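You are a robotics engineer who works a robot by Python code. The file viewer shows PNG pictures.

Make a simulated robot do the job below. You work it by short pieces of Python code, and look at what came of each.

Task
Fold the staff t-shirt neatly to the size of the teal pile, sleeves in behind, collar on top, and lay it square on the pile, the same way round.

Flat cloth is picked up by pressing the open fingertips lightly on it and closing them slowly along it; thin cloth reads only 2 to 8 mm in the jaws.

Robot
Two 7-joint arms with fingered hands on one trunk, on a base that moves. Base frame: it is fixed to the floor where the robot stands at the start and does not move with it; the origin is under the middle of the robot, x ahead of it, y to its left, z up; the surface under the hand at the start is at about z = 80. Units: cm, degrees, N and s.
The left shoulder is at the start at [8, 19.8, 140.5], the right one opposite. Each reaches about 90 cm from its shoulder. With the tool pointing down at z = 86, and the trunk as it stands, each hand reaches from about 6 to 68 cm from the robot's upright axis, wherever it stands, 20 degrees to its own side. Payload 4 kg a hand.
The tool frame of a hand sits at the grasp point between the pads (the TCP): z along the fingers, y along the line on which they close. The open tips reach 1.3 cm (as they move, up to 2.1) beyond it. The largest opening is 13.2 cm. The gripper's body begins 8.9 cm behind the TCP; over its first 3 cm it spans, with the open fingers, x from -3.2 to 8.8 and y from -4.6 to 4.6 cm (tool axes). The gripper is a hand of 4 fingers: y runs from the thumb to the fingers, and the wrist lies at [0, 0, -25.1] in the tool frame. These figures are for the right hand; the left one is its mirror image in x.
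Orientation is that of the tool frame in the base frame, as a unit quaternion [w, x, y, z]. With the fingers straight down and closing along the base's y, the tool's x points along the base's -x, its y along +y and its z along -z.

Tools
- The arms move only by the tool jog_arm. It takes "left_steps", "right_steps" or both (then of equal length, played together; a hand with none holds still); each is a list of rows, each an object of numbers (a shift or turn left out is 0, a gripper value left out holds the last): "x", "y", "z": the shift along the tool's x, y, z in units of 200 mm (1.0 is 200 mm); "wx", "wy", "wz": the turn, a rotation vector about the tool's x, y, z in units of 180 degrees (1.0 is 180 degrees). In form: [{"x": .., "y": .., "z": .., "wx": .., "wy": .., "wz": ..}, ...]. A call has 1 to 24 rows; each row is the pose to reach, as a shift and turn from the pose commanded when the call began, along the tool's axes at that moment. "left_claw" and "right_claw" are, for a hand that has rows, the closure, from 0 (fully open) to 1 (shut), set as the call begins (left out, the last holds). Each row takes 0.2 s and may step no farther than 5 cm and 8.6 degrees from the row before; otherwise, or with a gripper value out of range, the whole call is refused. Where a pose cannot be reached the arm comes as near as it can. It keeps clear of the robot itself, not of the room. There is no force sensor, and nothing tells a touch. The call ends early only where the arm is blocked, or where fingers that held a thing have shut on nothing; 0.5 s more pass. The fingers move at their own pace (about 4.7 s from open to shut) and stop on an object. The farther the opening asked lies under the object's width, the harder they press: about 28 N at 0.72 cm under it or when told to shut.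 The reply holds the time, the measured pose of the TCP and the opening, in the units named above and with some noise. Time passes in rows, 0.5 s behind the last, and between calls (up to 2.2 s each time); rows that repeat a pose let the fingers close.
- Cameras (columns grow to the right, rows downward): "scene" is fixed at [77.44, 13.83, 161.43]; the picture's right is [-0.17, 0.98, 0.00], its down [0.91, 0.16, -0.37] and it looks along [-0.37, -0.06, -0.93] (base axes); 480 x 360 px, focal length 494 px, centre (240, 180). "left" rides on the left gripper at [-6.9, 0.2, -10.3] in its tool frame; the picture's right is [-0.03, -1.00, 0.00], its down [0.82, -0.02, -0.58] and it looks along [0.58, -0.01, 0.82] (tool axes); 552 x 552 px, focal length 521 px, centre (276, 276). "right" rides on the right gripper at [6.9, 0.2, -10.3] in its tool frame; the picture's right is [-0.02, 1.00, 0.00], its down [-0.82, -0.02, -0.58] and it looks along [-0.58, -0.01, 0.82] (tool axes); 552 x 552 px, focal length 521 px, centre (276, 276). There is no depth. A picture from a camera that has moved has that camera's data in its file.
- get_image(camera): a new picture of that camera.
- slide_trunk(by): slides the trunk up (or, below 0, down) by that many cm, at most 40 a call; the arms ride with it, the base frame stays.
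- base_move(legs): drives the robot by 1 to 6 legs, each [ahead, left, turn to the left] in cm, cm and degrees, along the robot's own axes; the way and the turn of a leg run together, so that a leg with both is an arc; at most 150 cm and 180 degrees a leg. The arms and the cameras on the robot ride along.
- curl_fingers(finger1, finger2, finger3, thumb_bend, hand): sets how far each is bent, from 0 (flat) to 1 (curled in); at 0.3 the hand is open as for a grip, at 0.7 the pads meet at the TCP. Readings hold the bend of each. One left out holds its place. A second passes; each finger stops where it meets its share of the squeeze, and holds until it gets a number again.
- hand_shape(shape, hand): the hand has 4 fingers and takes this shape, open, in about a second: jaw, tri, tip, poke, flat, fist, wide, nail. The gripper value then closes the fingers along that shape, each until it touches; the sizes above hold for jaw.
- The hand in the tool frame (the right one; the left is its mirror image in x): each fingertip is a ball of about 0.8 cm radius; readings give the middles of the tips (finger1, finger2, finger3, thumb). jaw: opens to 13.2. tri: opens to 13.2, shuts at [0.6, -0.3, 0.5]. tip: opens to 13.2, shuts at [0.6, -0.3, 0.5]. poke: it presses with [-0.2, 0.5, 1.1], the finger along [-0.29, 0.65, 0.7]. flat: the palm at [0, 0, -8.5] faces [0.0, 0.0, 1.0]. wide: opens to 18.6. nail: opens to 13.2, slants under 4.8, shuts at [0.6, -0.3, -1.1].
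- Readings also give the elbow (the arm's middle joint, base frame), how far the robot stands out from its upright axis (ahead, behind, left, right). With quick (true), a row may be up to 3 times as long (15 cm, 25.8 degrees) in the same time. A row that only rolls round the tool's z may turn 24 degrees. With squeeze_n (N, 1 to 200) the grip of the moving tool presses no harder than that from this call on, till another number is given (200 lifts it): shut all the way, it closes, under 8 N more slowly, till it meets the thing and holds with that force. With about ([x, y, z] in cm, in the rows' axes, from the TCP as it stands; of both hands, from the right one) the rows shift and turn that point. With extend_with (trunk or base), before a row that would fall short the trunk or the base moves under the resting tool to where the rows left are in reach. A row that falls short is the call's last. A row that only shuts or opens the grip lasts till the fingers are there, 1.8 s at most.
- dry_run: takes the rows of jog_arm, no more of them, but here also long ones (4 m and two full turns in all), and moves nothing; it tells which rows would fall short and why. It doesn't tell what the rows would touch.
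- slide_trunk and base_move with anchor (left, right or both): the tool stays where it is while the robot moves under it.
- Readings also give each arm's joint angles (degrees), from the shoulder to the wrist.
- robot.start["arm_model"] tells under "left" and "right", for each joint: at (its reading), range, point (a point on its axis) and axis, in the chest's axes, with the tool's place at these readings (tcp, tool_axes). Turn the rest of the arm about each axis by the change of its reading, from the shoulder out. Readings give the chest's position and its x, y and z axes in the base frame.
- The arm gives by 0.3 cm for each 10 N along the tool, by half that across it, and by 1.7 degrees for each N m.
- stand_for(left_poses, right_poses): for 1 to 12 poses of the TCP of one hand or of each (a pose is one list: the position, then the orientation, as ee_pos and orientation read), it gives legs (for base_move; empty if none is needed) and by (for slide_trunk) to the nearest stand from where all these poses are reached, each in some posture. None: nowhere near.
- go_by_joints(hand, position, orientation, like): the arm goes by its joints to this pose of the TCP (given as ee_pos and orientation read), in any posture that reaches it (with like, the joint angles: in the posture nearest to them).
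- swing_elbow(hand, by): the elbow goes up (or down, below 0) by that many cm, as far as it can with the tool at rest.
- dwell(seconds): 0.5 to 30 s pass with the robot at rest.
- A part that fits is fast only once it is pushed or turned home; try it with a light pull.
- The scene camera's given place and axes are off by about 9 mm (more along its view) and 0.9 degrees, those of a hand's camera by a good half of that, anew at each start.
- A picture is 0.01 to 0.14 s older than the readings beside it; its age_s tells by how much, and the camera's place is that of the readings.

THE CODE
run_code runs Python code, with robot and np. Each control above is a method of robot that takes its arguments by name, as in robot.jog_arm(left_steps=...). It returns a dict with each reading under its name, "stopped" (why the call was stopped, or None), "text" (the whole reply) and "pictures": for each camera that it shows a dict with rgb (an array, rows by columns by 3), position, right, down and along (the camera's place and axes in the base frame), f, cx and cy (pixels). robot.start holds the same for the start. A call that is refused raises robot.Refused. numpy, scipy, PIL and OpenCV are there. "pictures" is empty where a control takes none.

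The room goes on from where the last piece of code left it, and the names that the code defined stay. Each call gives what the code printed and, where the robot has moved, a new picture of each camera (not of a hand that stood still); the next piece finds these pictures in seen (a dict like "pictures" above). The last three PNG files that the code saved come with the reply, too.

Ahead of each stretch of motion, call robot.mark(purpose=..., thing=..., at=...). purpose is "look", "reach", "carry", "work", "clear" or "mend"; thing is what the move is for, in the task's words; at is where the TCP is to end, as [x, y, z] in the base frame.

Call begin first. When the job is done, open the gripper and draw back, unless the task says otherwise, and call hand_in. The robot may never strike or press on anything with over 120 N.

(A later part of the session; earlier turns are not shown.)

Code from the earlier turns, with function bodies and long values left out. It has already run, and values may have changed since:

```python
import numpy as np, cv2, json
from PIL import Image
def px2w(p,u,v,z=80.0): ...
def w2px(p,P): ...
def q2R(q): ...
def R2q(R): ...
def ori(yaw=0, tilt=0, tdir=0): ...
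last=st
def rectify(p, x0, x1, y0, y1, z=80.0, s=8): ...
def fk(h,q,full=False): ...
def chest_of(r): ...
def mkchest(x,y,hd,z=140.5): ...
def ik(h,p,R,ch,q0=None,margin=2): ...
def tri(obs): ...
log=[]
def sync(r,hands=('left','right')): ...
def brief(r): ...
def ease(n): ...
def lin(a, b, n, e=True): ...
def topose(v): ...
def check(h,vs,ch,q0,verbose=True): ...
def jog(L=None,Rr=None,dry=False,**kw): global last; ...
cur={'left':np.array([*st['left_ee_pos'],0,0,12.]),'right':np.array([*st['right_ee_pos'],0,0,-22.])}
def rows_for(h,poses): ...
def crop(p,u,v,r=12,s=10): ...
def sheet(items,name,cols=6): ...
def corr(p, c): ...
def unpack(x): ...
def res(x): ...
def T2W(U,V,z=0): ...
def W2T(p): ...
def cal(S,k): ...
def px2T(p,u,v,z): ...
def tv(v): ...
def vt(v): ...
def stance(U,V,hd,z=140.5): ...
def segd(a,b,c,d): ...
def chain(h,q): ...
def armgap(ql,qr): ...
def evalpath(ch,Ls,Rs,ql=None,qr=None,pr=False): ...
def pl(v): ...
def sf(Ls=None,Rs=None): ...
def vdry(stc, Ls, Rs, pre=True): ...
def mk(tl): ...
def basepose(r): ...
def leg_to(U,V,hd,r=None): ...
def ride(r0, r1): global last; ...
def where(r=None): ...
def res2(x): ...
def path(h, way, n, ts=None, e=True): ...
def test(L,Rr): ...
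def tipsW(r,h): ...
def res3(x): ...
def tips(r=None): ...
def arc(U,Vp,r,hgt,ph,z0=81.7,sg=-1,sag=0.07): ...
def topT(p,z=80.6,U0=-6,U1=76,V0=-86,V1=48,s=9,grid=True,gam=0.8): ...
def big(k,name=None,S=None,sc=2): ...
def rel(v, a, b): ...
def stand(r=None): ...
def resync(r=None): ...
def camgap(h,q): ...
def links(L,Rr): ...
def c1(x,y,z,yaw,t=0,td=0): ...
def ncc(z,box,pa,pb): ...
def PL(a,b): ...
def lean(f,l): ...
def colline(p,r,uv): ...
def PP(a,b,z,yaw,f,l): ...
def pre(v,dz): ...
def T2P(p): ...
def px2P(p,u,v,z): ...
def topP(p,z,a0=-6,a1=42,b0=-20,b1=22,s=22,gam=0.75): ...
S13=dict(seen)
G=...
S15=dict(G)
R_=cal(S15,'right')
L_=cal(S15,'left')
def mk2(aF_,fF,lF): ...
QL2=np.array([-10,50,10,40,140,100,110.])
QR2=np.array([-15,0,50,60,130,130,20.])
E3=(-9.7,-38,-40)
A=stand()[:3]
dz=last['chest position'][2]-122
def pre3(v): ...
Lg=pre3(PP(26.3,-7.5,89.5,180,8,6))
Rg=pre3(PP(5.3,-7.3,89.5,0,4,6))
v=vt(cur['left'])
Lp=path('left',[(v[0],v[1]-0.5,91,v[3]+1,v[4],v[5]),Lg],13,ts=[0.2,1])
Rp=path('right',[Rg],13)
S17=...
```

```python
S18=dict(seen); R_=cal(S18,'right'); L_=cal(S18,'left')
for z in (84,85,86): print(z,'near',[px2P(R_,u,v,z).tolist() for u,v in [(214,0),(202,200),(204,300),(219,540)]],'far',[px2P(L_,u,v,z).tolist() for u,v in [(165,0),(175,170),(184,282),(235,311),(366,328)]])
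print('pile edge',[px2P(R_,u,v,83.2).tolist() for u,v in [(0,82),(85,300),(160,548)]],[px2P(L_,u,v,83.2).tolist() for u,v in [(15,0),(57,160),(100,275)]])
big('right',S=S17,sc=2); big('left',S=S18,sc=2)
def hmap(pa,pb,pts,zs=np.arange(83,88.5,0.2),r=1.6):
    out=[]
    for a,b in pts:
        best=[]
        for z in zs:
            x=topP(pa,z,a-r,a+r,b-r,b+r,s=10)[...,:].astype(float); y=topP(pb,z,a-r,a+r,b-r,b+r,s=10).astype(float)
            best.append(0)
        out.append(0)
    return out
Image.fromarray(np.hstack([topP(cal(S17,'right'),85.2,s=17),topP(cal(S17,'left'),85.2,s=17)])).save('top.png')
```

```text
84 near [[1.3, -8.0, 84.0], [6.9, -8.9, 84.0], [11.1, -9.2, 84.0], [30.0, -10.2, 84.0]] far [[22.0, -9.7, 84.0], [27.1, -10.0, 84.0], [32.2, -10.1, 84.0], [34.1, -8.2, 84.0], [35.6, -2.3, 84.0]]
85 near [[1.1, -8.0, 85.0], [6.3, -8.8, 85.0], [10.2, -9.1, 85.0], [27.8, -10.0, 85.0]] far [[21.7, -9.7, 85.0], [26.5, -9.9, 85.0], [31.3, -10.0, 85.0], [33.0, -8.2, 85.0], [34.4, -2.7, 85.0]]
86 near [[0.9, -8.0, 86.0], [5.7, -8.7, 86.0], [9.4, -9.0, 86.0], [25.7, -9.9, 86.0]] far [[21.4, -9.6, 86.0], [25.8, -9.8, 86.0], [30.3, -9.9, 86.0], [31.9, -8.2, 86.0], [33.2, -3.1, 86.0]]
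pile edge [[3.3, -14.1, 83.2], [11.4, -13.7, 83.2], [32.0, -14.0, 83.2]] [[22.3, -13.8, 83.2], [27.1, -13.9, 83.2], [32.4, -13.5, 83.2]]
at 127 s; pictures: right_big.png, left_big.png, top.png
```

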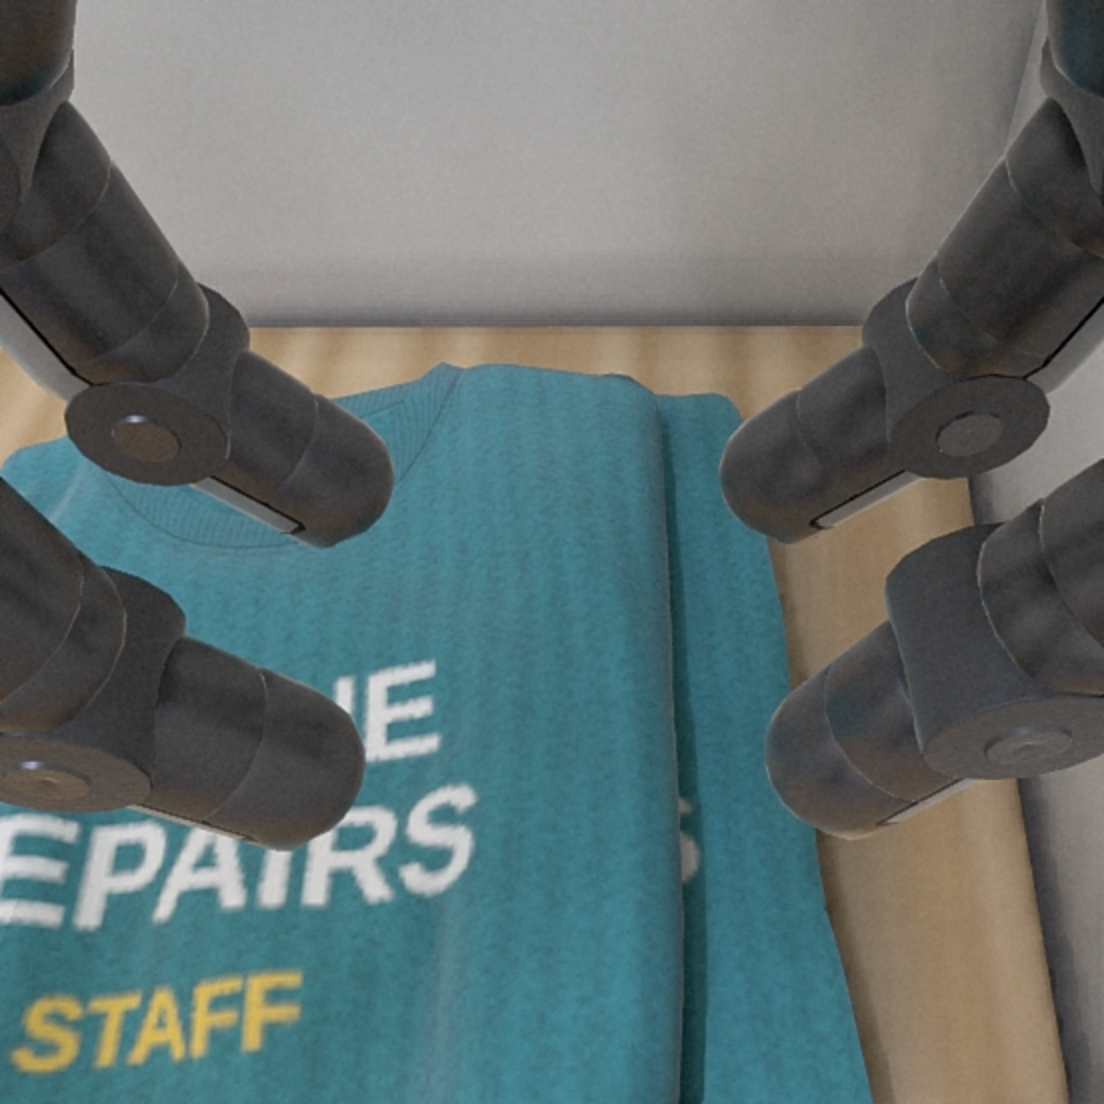

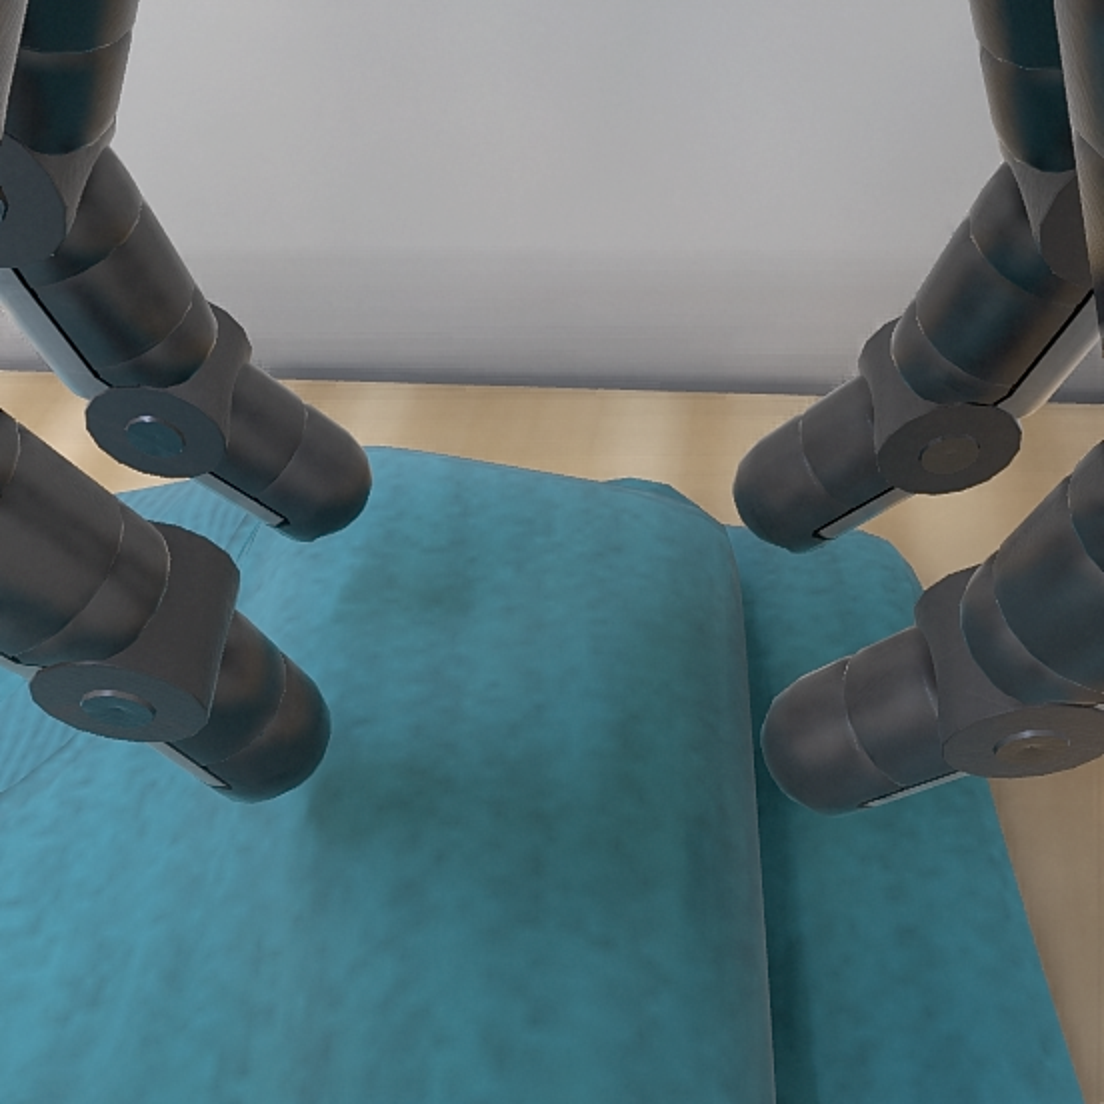

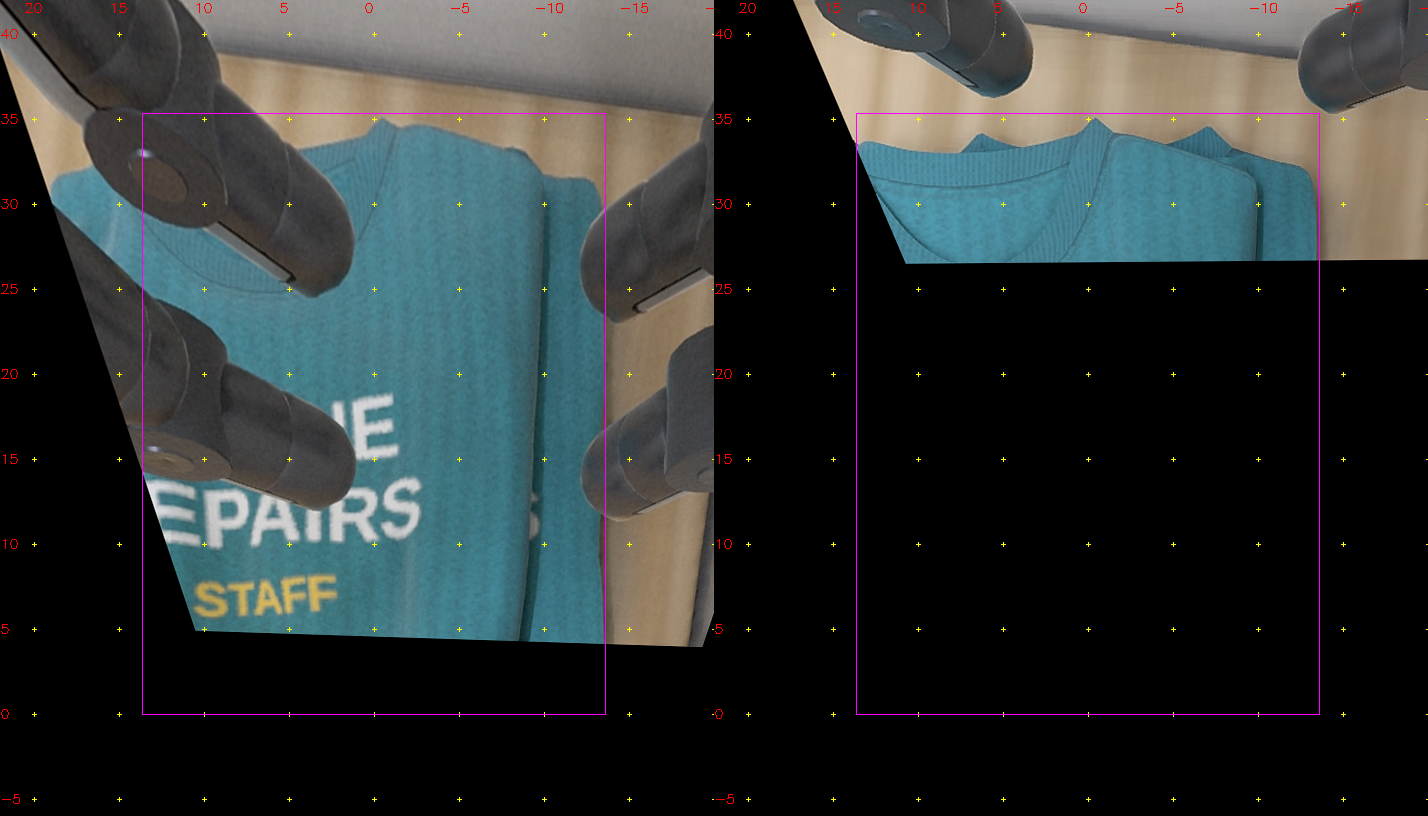

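```python
Lp=path('left',[PP(26.8,-7.8,86.3,180,6,8),PP(26.8,-7.8,85.1,180,6,8)],8,ts=[0.55,1])
Rp=path('right',[PP(5.3,-7.0,86.2,0,2,8),PP(5.3,-7.0,84.95,0,2,8)],8,ts=[0.55,1])
if test(Lp,Rp):
    r=jog(Lp,Rp)
    if r['stopped']: resync()
    where()
    for h in ('left','right'): print(h,[np.r_[T2P(W2T(t))[:2],round(t[2],2)].tolist() for t in tipsW(last,h)])
```

```text
left max step 0.91 0.9; right max step 0.89 0.9; ik 0.0 0.0 gap 14.8
every row is in reach
t 129.0 stand [-10.1 -37.9] -39.9 z 122.13 stopped None
left [ 56.19 -67.86  85.63] cmd [ 56.12 -67.69  85.1  188.    10.    61.13] oerr 0.5 w 4.99 q [-4.0, 68.0, -5.3, 32.5, 129.6, 120.1, 100.0]
right [ 34.8  -69.82  85.64] cmd [ 34.72 -69.89  84.95   8.     8.25  83.96] oerr 0.7 w 4.03 q [-23.1, 21.4, 48.6, 38.7, 133.9, 141.9, 13.0]
left [[25.1, -11.1, 84.63], [28.8, -11.1, 84.87], [28.7, -4.8, 85.69], [25.1, -4.6, 85.41]]
right [[3.7, -4.1, 85.5], [7.2, -4.0, 85.67], [7.2, -9.6, 84.77], [3.6, -9.6, 84.62]]
at 129 s; pictures: scene, right, left
```

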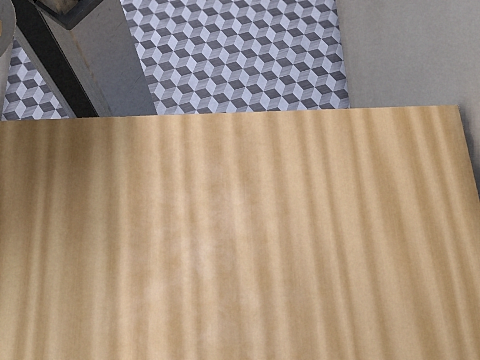

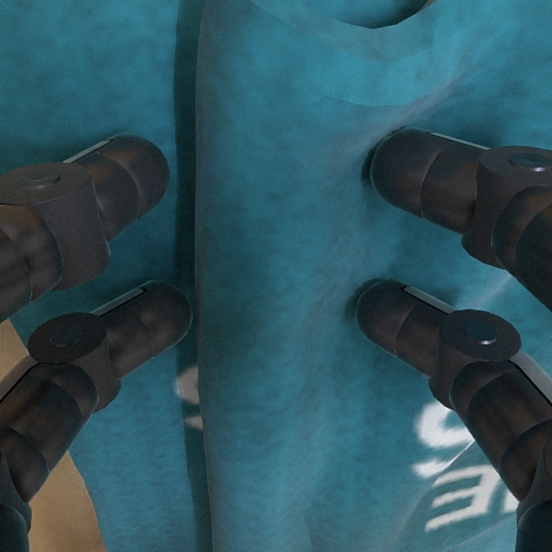

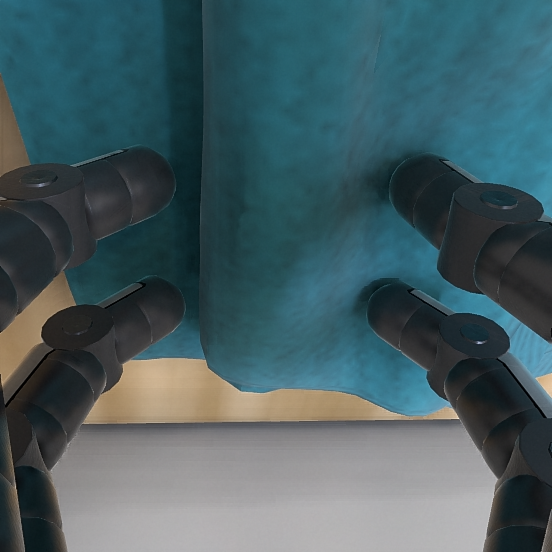

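```python
Lp=path('left',[PP(26.8,-7.55,85.4,180,6,8.5),PP(26.8,-5.6,85.35,180,6,13)],8,ts=[1/8,1],e=False); Lp+=[Lp[-1]]*2
Rp=path('right',[PP(5.3,-6.7,85.35,0,2,8.5),PP(5.3,-5.1,85.3,0,2,13)],7,ts=[1/7,1],e=False); Rp+=[Rp[-1]]*3
if test(Lp,Rp):
    r=jog(Lp,Rp,left_claw=1.0,right_claw=1.0)
    if r['stopped']: resync()
    where()
    for h in ('left','right'): print(h,[np.r_[T2P(W2T(t))[:2],round(t[2],2)].tolist() for t in tipsW(last,h)])
```

```text
left max step 0.39 0.7; right max step 0.5 0.9; ik 0.0 0.0 gap 15.0
every row is in reach
t 131.5 stand [-10. -38.] -39.9 z 122.12 stopped None
left [ 55.88 -65.79  85.73] cmd [ 55.82 -65.52  85.35 188.    14.32  73.22] oerr 0.4 w 1.46 q [-4.1, 67.1, -3.9, 31.6, 123.0, 125.5, 96.1]
right [ 34.59 -68.1   85.91] cmd [ 34.46 -68.01  85.3    8.    13.15  89.25] oerr 0.3 w 0.9 q [-22.9, 21.4, 48.9, 38.1, 136.1, 144.7, 12.0]
left [[25.0, -6.5, 85.11], [28.7, -6.8, 85.23], [28.6, -4.6, 85.71], [25.1, -4.2, 85.54]]
right [[3.7, -4.2, 85.74], [7.2, -4.3, 85.78], [7.2, -6.1, 85.37], [3.6, -6.0, 85.3]]
at 132 s; pictures: scene, right, left
```

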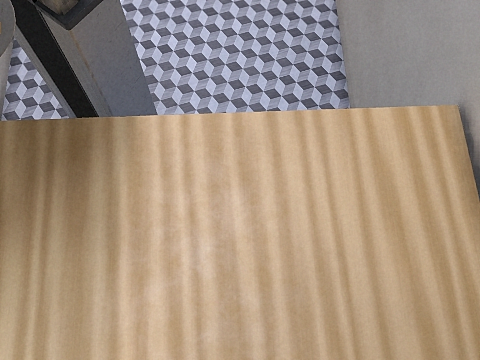

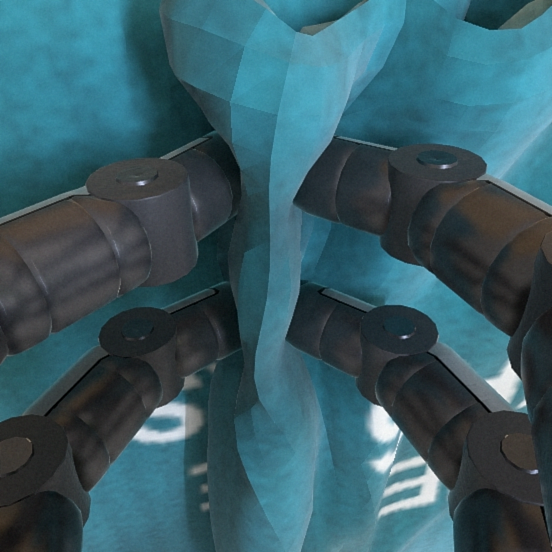

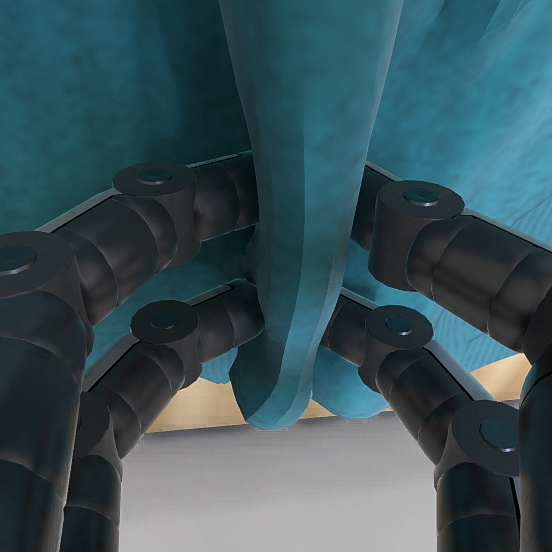

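```python
robot.mark(purpose='mend',thing='draw the staff t-shirt square onto the teal pile',at=T2W(*PL(5.3,-10),86.1).round(1).tolist())
Lp=path('left',[PP(26.8,-6.2,86.6,180,6,10),PP(26.8,-8.5,86.8,180,6,3),PP(26.8,-10.4,86.2,180,6,-3)],11,ts=[0.22,0.62,1])
Rp=path('right',[PP(5.3,-5.7,86.7,0,2,10),PP(5.3,-8.1,86.8,0,2,3),PP(5.3,-10.0,86.2,0,2,-3)],11,ts=[0.22,0.62,1])
if test(Lp,Rp):
    r=jog(Lp,Rp)
    if r['stopped']: resync()
    where(); G={k:robot.get_image(camera=k)['pictures'][k] for k in ('left','right')}
    Image.fromarray(np.hstack([topP(cal(G,'right'),85.3,s=17),topP(cal(G,'left'),85.3,s=17)])).save('top.png')
    for h in ('left','right'): print(h,[np.r_[T2P(W2T(t))[:2],round(t[2],2)].tolist() for t in tipsW(last,h)])
```

```text
left max step 0.73 2.1; right max step 0.76 2.1; ik 0.0 0.0 gap 14.9
every row is in reach
t 134.4 stand [ -9.9 -37.9] -39.9 z 122.12 stopped None
left [ 56.49 -70.18  86.31] cmd [ 56.49 -70.27  86.2  188.     6.71 -18.57] oerr 0.3 w 1.36 q [-2.8, 59.0, -0.2, 44.6, 136.0, 120.5, 98.9]
right [ 35.2  -72.66  86.47] cmd [ 35.14 -72.87  86.2    8.     3.61 -48.31] oerr 0.5 w 0.87 q [-24.9, 19.2, 50.9, 41.1, 125.7, 138.2, 13.8]
left [[25.0, -11.1, 85.9], [28.6, -11.2, 85.95], [28.6, -9.3, 86.05], [25.0, -9.0, 85.76]]
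right [[3.7, -8.8, 86.02], [7.2, -9.1, 86.21], [7.2, -10.9, 86.2], [3.6, -10.7, 86.01]]
at 135 s; pictures: scene, right, left, top.png
```

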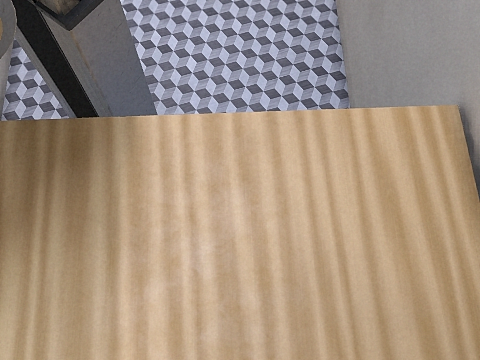

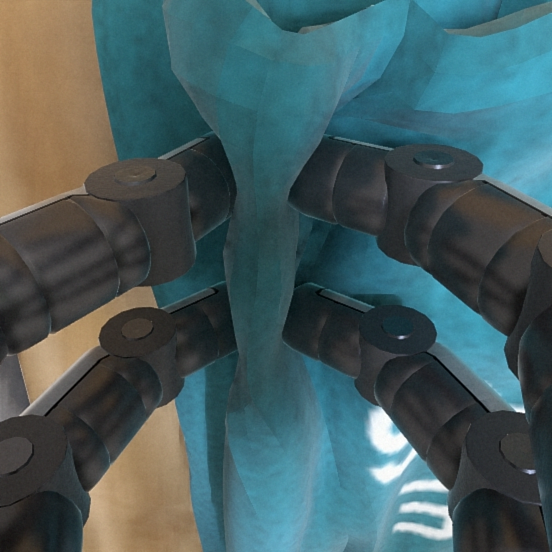

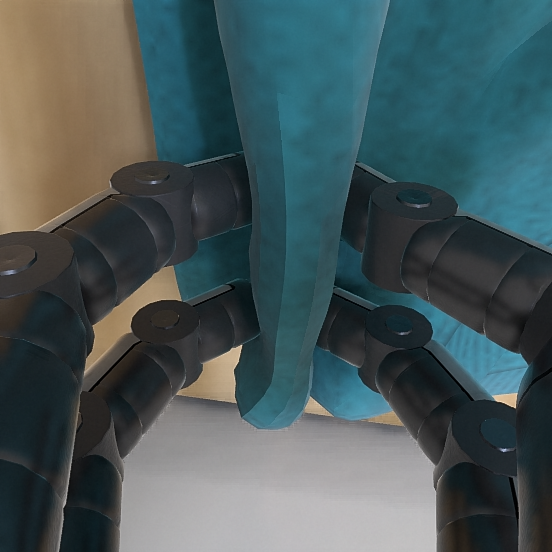

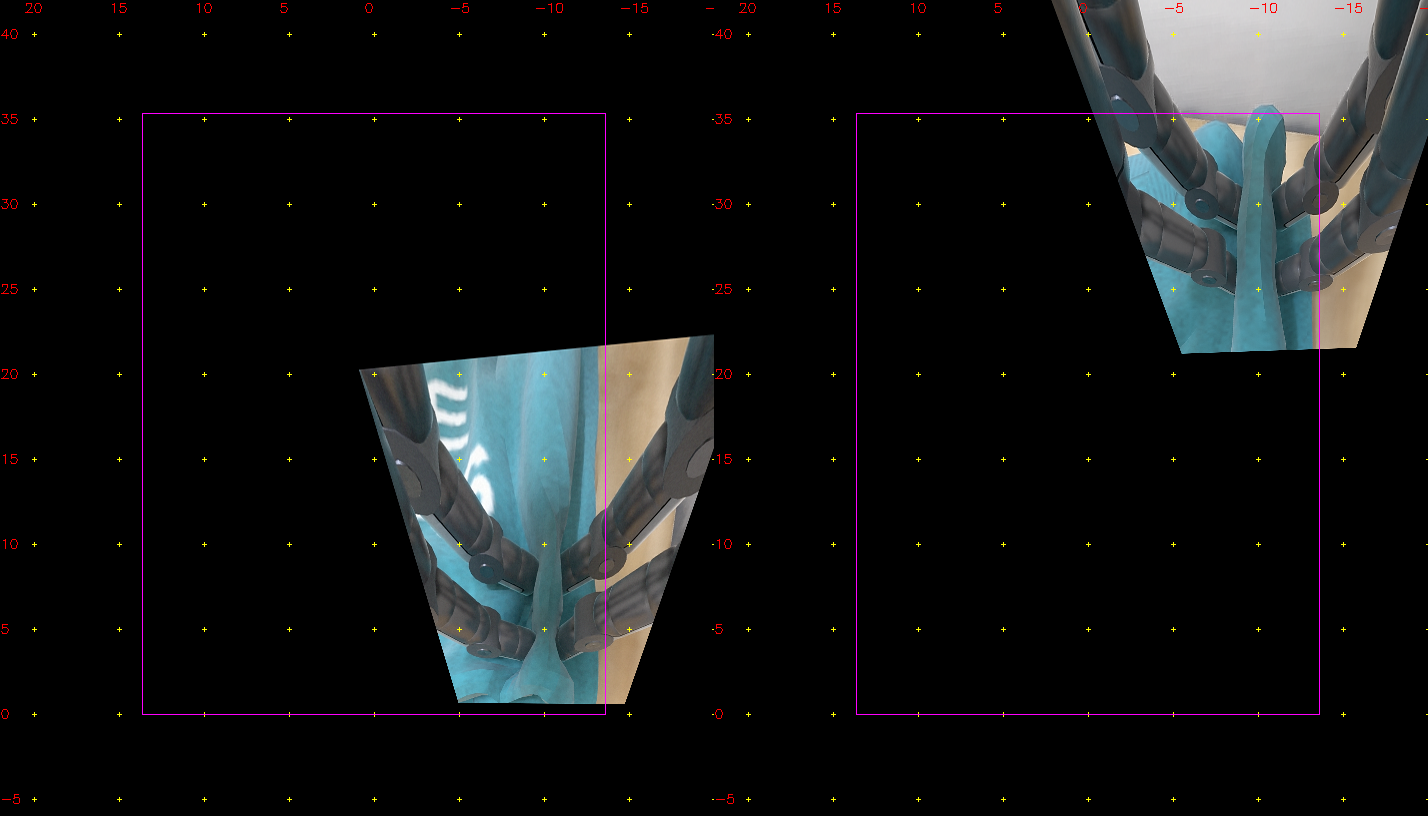

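```python
robot.mark(purpose='clear',thing='let go of the staff t-shirt on the pile',at=T2W(*PL(5.3,-12.6),86.4).round(1).tolist())
Lp=path('left',[PP(26.8,-11.2,86.4,180,6,-3),PP(26.8,-13.0,86.5,180,6,-4)],9,ts=[3/9,1],e=False)
Rp=path('right',[PP(5.3,-10.8,86.5,0,2,-3),PP(5.3,-12.7,86.6,0,2,-4)],9,ts=[3/9,1],e=False)
if test(Lp,Rp):
    r=jog(Lp,Rp,left_claw=0.62,right_claw=0.62)
    if r['stopped']: resync()
    where(); G={k:robot.get_image(camera=k)['pictures'][k] for k in ('left','right')}
    Image.fromarray(np.hstack([topP(cal(G,'right'),85.3,s=17),topP(cal(G,'left'),85.3,s=17)])).save('top.png')
    for h in ('left','right'): print(h,[np.r_[T2P(W2T(t))[:2],round(t[2],2)].tolist() for t in tipsW(last,h)])
```

```text
left max step 0.32 0.3; right max step 0.34 0.3; ik 0.0 0.0 gap 15.1
every row is in reach
t 137.6 stand [ -9.8 -38. ] -39.9 z 122.12 stopped None
left [ 56.86 -72.94  86.5 ] cmd [ 56.85 -72.84  86.5  188.     7.21 -25.69] oerr 0.3 w 1.71 q [-4.1, 67.8, -5.3, 35.2, 142.0, 110.7, 105.9]
right [ 35.55 -75.48  86.65] cmd [ 35.52 -75.54  86.6    8.     4.47 -55.43] oerr 0.3 w 5.02 q [-22.7, 22.1, 48.9, 39.6, 126.1, 136.3, 12.7]
left [[25.0, -14.7, 85.93], [28.5, -14.6, 86.28], [28.6, -11.6, 86.22], [25.1, -11.5, 85.77]]
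right [[3.6, -9.5, 85.9], [7.1, -9.5, 85.97], [7.2, -16.0, 86.43], [3.4, -16.0, 86.3]]
at 138 s; pictures: scene, right, left, top.png
```

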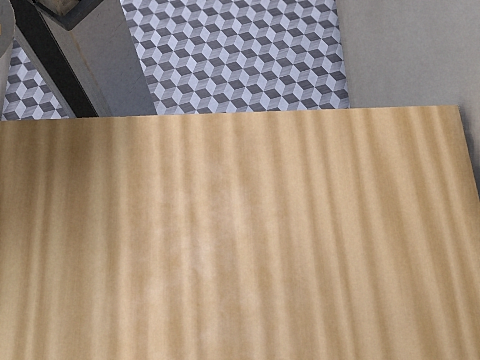

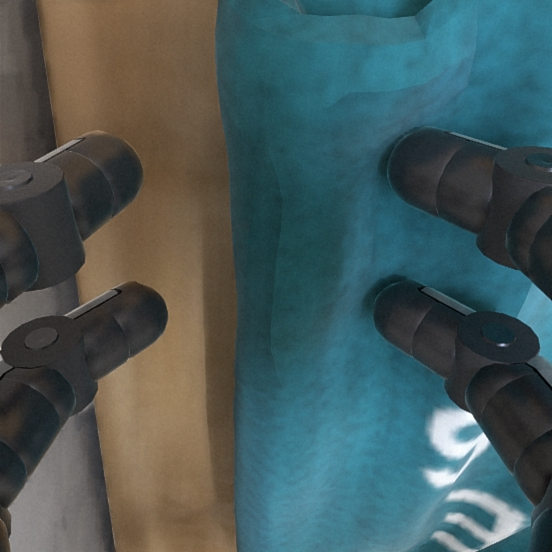

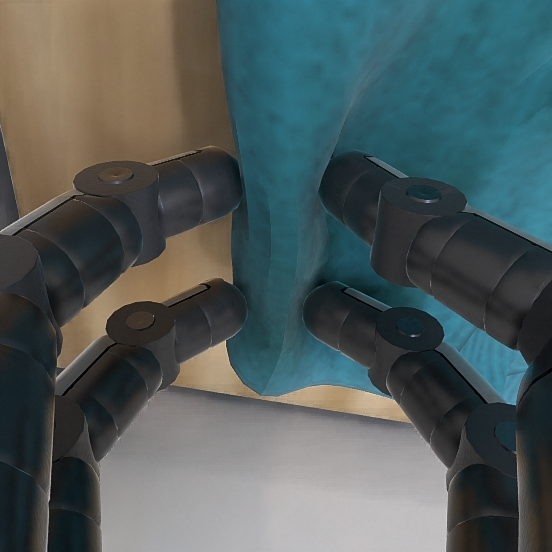

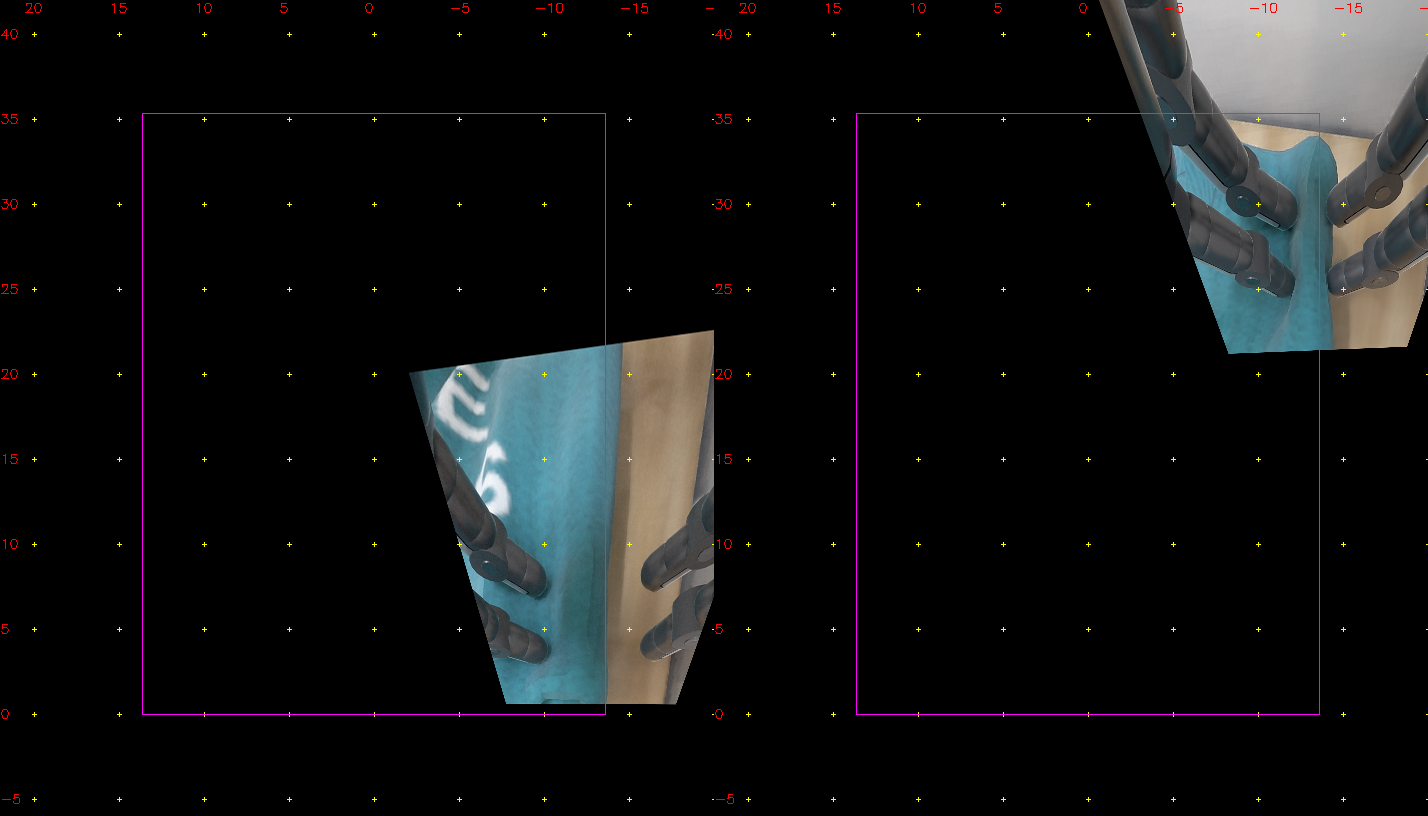

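```python
G={k:robot.get_image(camera=k)['pictures'][k] for k in ('left','right')}
where()
print(last['text'])
from PIL import Image
im=np.hstack([G['left']['rgb'],G['right']['rgb']])
Image.fromarray(im).save('both.png')
```

```text
t 137.6 stand [ -9.8 -38. ] -39.9 z 122.12 stopped None
left [ 56.86 -72.94  86.5 ] cmd [ 56.85 -72.84  86.5  188.     7.21 -25.69] oerr 0.3 w 1.71 q [-4.1, 67.8, -5.3, 35.2, 142.0, 110.7, 105.9]
right [ 35.55 -75.48  86.65] cmd [ 35.52 -75.54  86.6    8.     4.47 -55.43] oerr 0.3 w 5.02 q [-22.7, 22.1, 48.9, 39.6, 126.1, 136.3, 12.7]
clock: 137.6
left_ee_pos: [105.24, -56.48, 86.5]
left_orientation: [0.025, 0.983, 0.176, 0.055]
left_gripper_width: 1.71
left_shape: jaw
left_bend: [0.65, 0.66, 0.66, 0.65]
left_fingertips: [[-1.8, 1.6, 0.5], [1.71, 1.51, 0.5], [1.74, -1.5, 0.35], [-1.72, -1.66, 0.45]]
left_joint angles: [-4.1, 67.8, -5.3, 35.2, 142.0, 110.7, 105.9]
left_elbow: [75.8, -39.5, 111.2]
right_ee_pos: [84.97, -63.51, 86.65]
right_orientation: [0.024, -0.176, 0.984, -0.029]
right_gripper_width: 5.02
right_shape: jaw
right_bend: [0.56, 0.55, 0.55, 0.55]
right_fingertips: [[1.8, 3.19, 0.48], [-1.76, 3.18, 0.54], [-1.83, -3.37, 0.51], [1.98, -3.33, 0.5]]
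right_joint angles: [-22.7, 22.1, 48.9, 39.6, 126.1, 136.3, 12.7]
right_elbow: [53.5, -59.7, 104.5]
left joints allow a turn about the tool's z of: [280.0, -60.0]
right joints allow a turn about the tool's z of: [170.0, -190.0]
trunk travel left (down, up): [-63.0, 21.0]
robot x, y, heading: [32.43, -36.6, -27.5]
stands out: [80.0, 28.0, 28.0, 29.0]
chest position: [32.61, -36.59, 122.12]
chest axes: [[0.8863, -0.4631, -0.0029], [0.4631, 0.8863, -0.0007], [0.0029, -0.0007, 1.0]]
at 138 s; pictures: both.png
```

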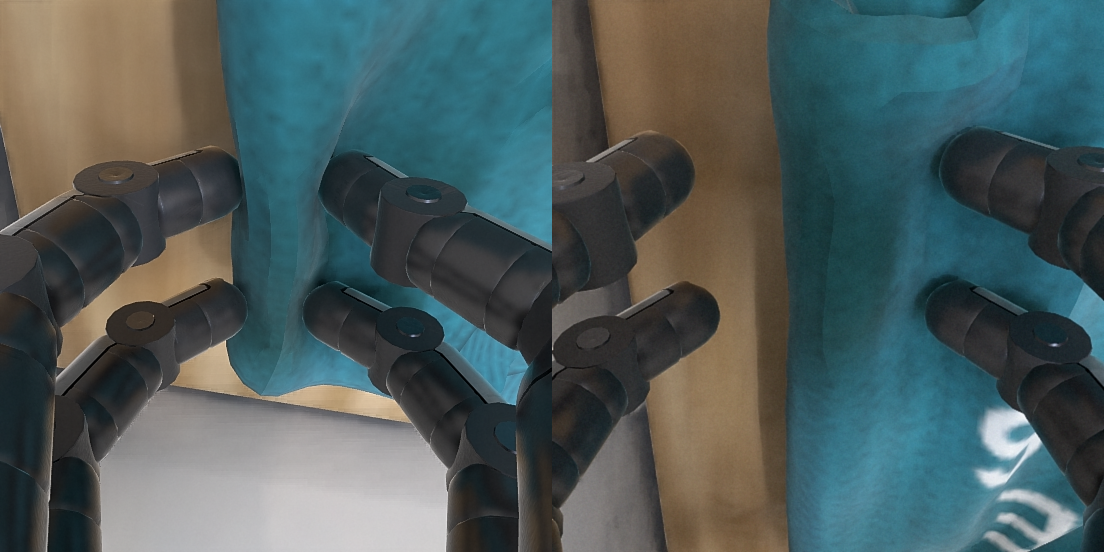

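```python
Lp=path('left',[PP(26.8,-13.5,86.9,180,6,-4)],4)
Rp=path('right',[PP(5.2,-12.9,88.6,0,2,-4)],4)
if test(Lp,Rp):
    robot.mark(purpose='clear',thing='staff t-shirt',at=list(map(float,Lp[-1][:3])))
    r=jog(Lp,Rp,left_claw=0.58)
    where()
```

```text
left max step 0.19 0.0; right max step 0.6 0.0; ik 0.0 0.0 gap 15.4
every row is in reach
t 139.7 stand [ -9.8 -38.1] -39.9 z 122.11 stopped None
left [ 56.92 -73.44  86.81] cmd [ 56.92 -73.34  86.9  188.     7.21 -25.69] oerr 0.3 w 2.85 q [-4.3, 69.8, -6.2, 32.9, 142.7, 109.2, 107.0]
right [ 35.41 -75.75  88.57] cmd [ 35.44 -75.75  88.6    8.     4.47 -55.43] oerr 0.2 w 5.08 q [-22.5, 22.2, 52.1, 38.3, 123.5, 139.6, 9.9]
at 140 s; pictures: scene, right, left
```

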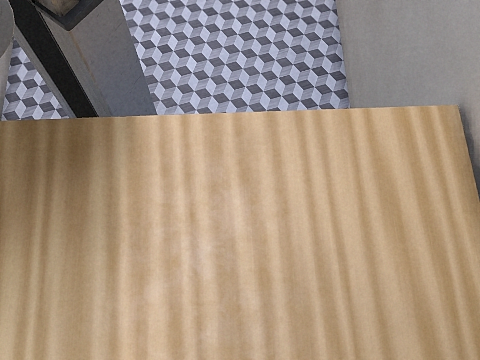

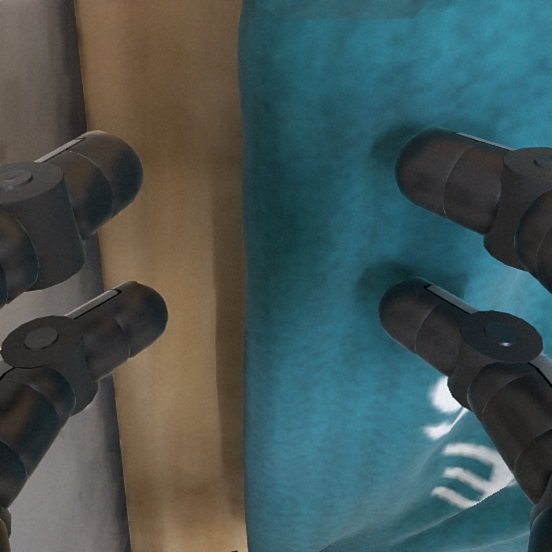

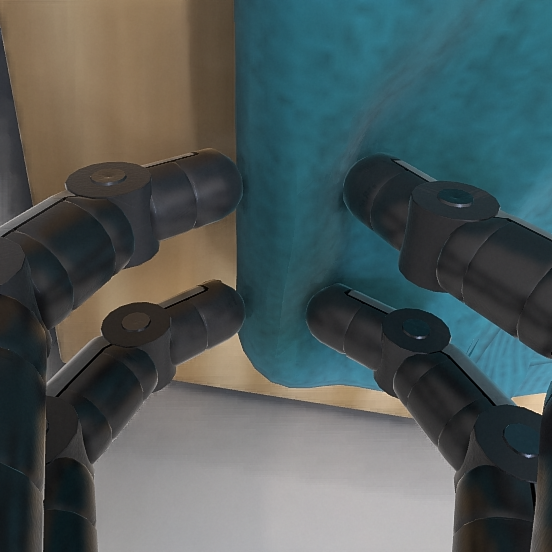

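```python
print(last['text'])
for h in ('left','right'):
    print(h,[np.round([*T2P(*W2T(p)[:2]),p[2]],1) if True else 0 for p in tipsW(last,h)])
```

```text
clock: 139.7
left_ee_pos: [105.41, -56.95, 86.81]
left_orientation: [0.025, 0.983, 0.176, 0.055]
left_gripper_width: 2.85
left_shape: jaw
left_bend: [0.65, 0.65, 0.66, 0.6]
left_fingertips: [[-1.76, 1.68, 0.42], [1.79, 1.66, 0.43], [1.83, -1.63, 0.41], [-1.76, -2.19, 0.37]]
left_joint angles: [-4.3, 69.8, -6.2, 32.9, 142.7, 109.2, 107.0]
left_elbow: [76.0, -39.8, 112.1]
right_ee_pos: [84.89, -63.8, 88.57]
right_orientation: [0.024, -0.176, 0.984, -0.03]
right_gripper_width: 5.08
right_shape: jaw
right_bend: [0.55, 0.55, 0.55, 0.55]
right_fingertips: [[1.79, 3.33, 0.53], [-1.82, 3.29, 0.64], [-1.83, -3.37, 0.51], [1.98, -3.33, 0.5]]
right_joint angles: [-22.5, 22.2, 52.1, 38.3, 123.5, 139.6, 9.9]
right_elbow: [53.6, -59.8, 105.5]
left joints allow a turn about the tool's z of: [280.0, -60.0]
right joints allow a turn about the tool's z of: [180.0, -190.0]
trunk travel left (down, up): [-63.0, 21.0]
robot x, y, heading: [32.43, -36.6, -27.5]
stands out: [80.0, 28.0, 28.0, 29.0]
chest position: [32.68, -36.64, 122.11]
chest axes: [[0.8863, -0.4631, -0.0036], [0.4631, 0.8863, -0.0005], [0.0034, -0.0013, 1.0]]
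Traceback (most recent call last):
  File "code82", line 3, in <module>
    print(h,[np.round([*T2P(*W2T(p)[:2]),p[2]],1) if True else 0 for p in tipsW(last,h)])
                        ~~~^^^^^^^^^^^^^
TypeError: T2P() takes 1 positional argument but 2 were given
at 140 s; pictures: none, as the robot has not moved
```

```python
g=robot.get_image(camera='left')
print({k:v for k,v in g.items() if k not in('pictures','text')})
print(g['text'])
Image.fromarray(g['pictures']['left']['rgb']).save('l.png')
for r in log[-8:]:
    print(r.get('clock'),r['left_gripper_width'],r['left_bend'],r['right_gripper_width'],r['right_bend'])
```

```text
{'stopped': None, 'taken': ''}
taken
122.5 4.77 [0.55, 0.55, 0.55, 0.56] 4.0 [0.58, 0.58, 0.58, 0.58]
124.3 4.77 [0.55, 0.55, 0.55, 0.56] 4.0 [0.58, 0.58, 0.58, 0.58]
127.0 4.77 [0.55, 0.55, 0.55, 0.56] 4.0 [0.58, 0.58, 0.58, 0.58]
129.0 4.99 [0.56, 0.55, 0.55, 0.54] 4.03 [0.58, 0.58, 0.58, 0.58]
131.5 1.46 [0.71, 0.69, 0.68, 0.64] 0.9 [0.7, 0.7, 0.69, 0.68]
134.4 1.36 [0.71, 0.7, 0.69, 0.65] 0.87 [0.7, 0.71, 0.69, 0.68]
137.6 1.71 [0.65, 0.66, 0.66, 0.65] 5.02 [0.56, 0.55, 0.55, 0.55]
139.7 2.85 [0.65, 0.65, 0.66, 0.6] 5.08 [0.55, 0.55, 0.55, 0.55]
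at 140 s; pictures: l.png
```

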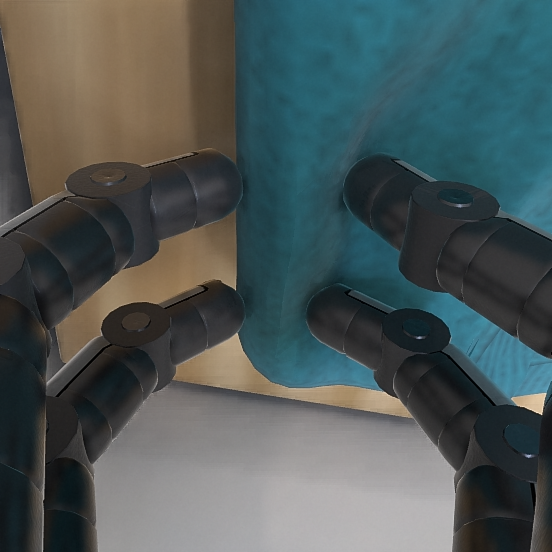

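```python
r=jog([cur['left'].copy()],None,left_claw=0.56)
where(); print(r['left_bend'],r['left_fingertips'])
```

```text
t 141.0 stand [ -9.8 -38.1] -39.9 z 122.11 stopped None
left [ 56.94 -73.49  86.85] cmd [ 56.92 -73.34  86.9  188.     7.21 -25.69] oerr 0.3 w 6.01 q [-4.3, 70.1, -6.3, 32.6, 142.8, 109.0, 107.1]
right [ 35.44 -75.79  88.59] cmd [ 35.44 -75.75  88.6    8.     4.47 -55.43] oerr 0.2 w 5.08 q [-22.5, 22.3, 52.0, 38.2, 123.5, 139.6, 9.9]
[0.53, 0.53, 0.53, 0.5] [[-1.77, 3.68, 0.52], [1.76, 3.71, 0.55], [1.85, -3.69, 0.56], [-1.8, -3.95, 0.51]]
at 141 s; pictures: scene, left
```

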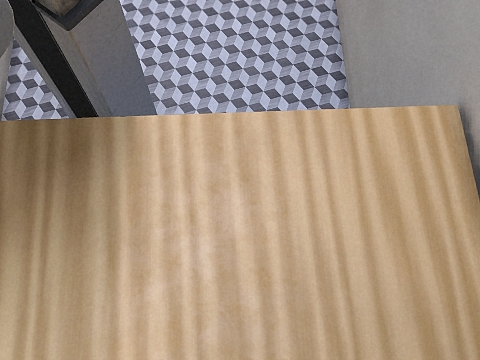

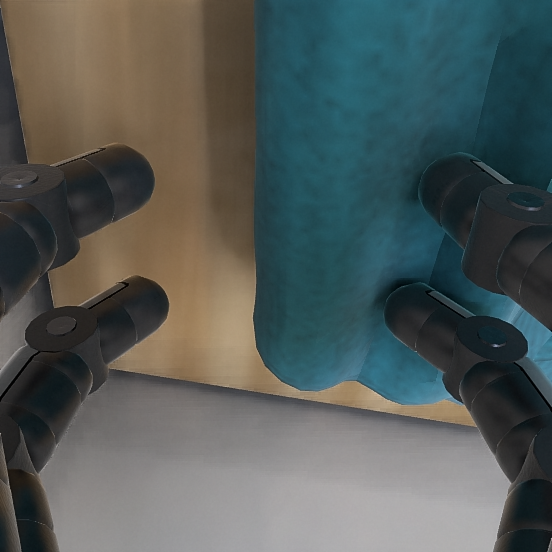

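```python
p=np.array(last['left_ee_pos'])+[0,0,17.5]
robot.mark(purpose='clear',thing='staff t-shirt',at=list(map(float,p)))
r0=last; r=robot.slide_trunk(by=17.5); ride(r0,r); where()
G={k:robot.get_image(camera=k)['pictures'][k] for k in ('left','right')}
```

```text
t 142.1 stand [ -9.7 -38.1] -39.9 z 123.8 stopped the held thing left the tool; the commanded pose is now the measured one
left [ 56.97 -73.52  89.03] cmd [ 56.97 -73.52  89.03 188.01   7.21 -25.68] oerr 0.3 w 5.74 q [-4.3, 69.7, -6.0, 34.1, 141.9, 110.8, 106.1]
right [ 35.59 -75.87  90.83] cmd [ 35.59 -75.87  90.83   8.01   4.47 -55.43] oerr 0.2 w 5.08 q [-22.5, 22.5, 53.8, 36.3, 123.5, 139.6, 9.9]
at 142 s; pictures: scene, right, left
```

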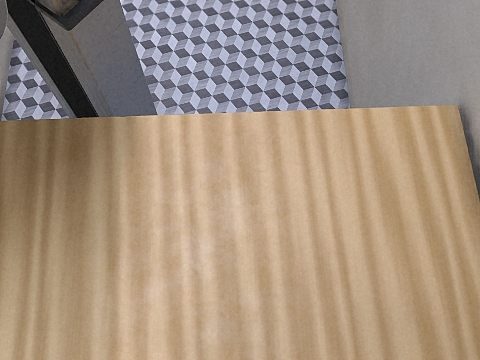

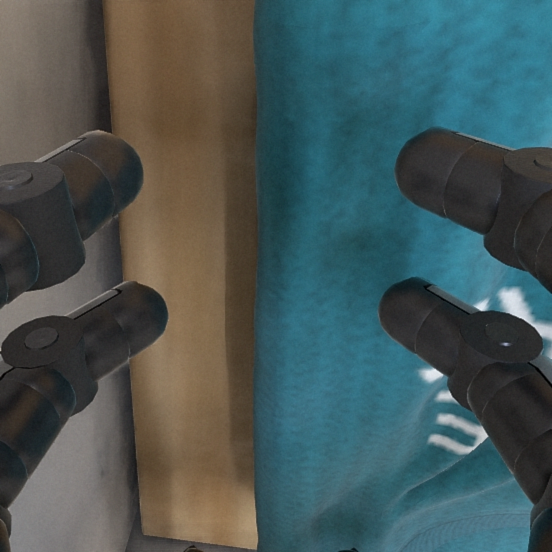

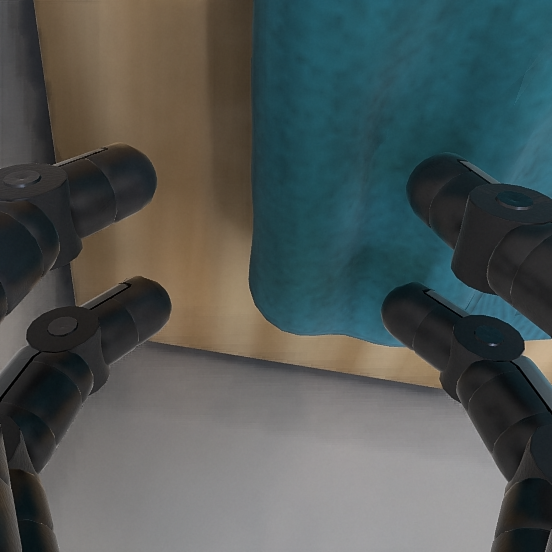

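```python
p=np.array(last['left_ee_pos'])+[0,0,16]
robot.mark(purpose='clear',thing='staff t-shirt',at=list(map(float,p)))
r0=last; r=robot.slide_trunk(by=16); ride(r0,r); where()
G={k:robot.get_image(camera=k)['pictures'][k] for k in ('left','right')}
A=topP(cal(G,'left'),85.0,s=16);B=topP(cal(G,'right'),85.0,s=16)
Image.fromarray(np.hstack([A,B])).save('top.png')
```

```text
t 144.7 stand [ -9.7 -38.1] -39.9 z 139.77 stopped None
left [ 56.95 -73.45 104.96] cmd [ 56.95 -73.45 104.96 188.     7.21 -25.69] oerr 0.3 w 5.74 q [-4.3, 69.1, -5.2, 33.9, 141.9, 110.9, 106.1]
right [ 35.53 -75.86 106.73] cmd [ 35.53 -75.86 106.73   8.     4.47 -55.43] oerr 0.2 w 5.08 q [-22.5, 22.4, 53.5, 36.6, 123.5, 139.7, 9.9]
at 145 s; pictures: scene, right, left, top.png
```

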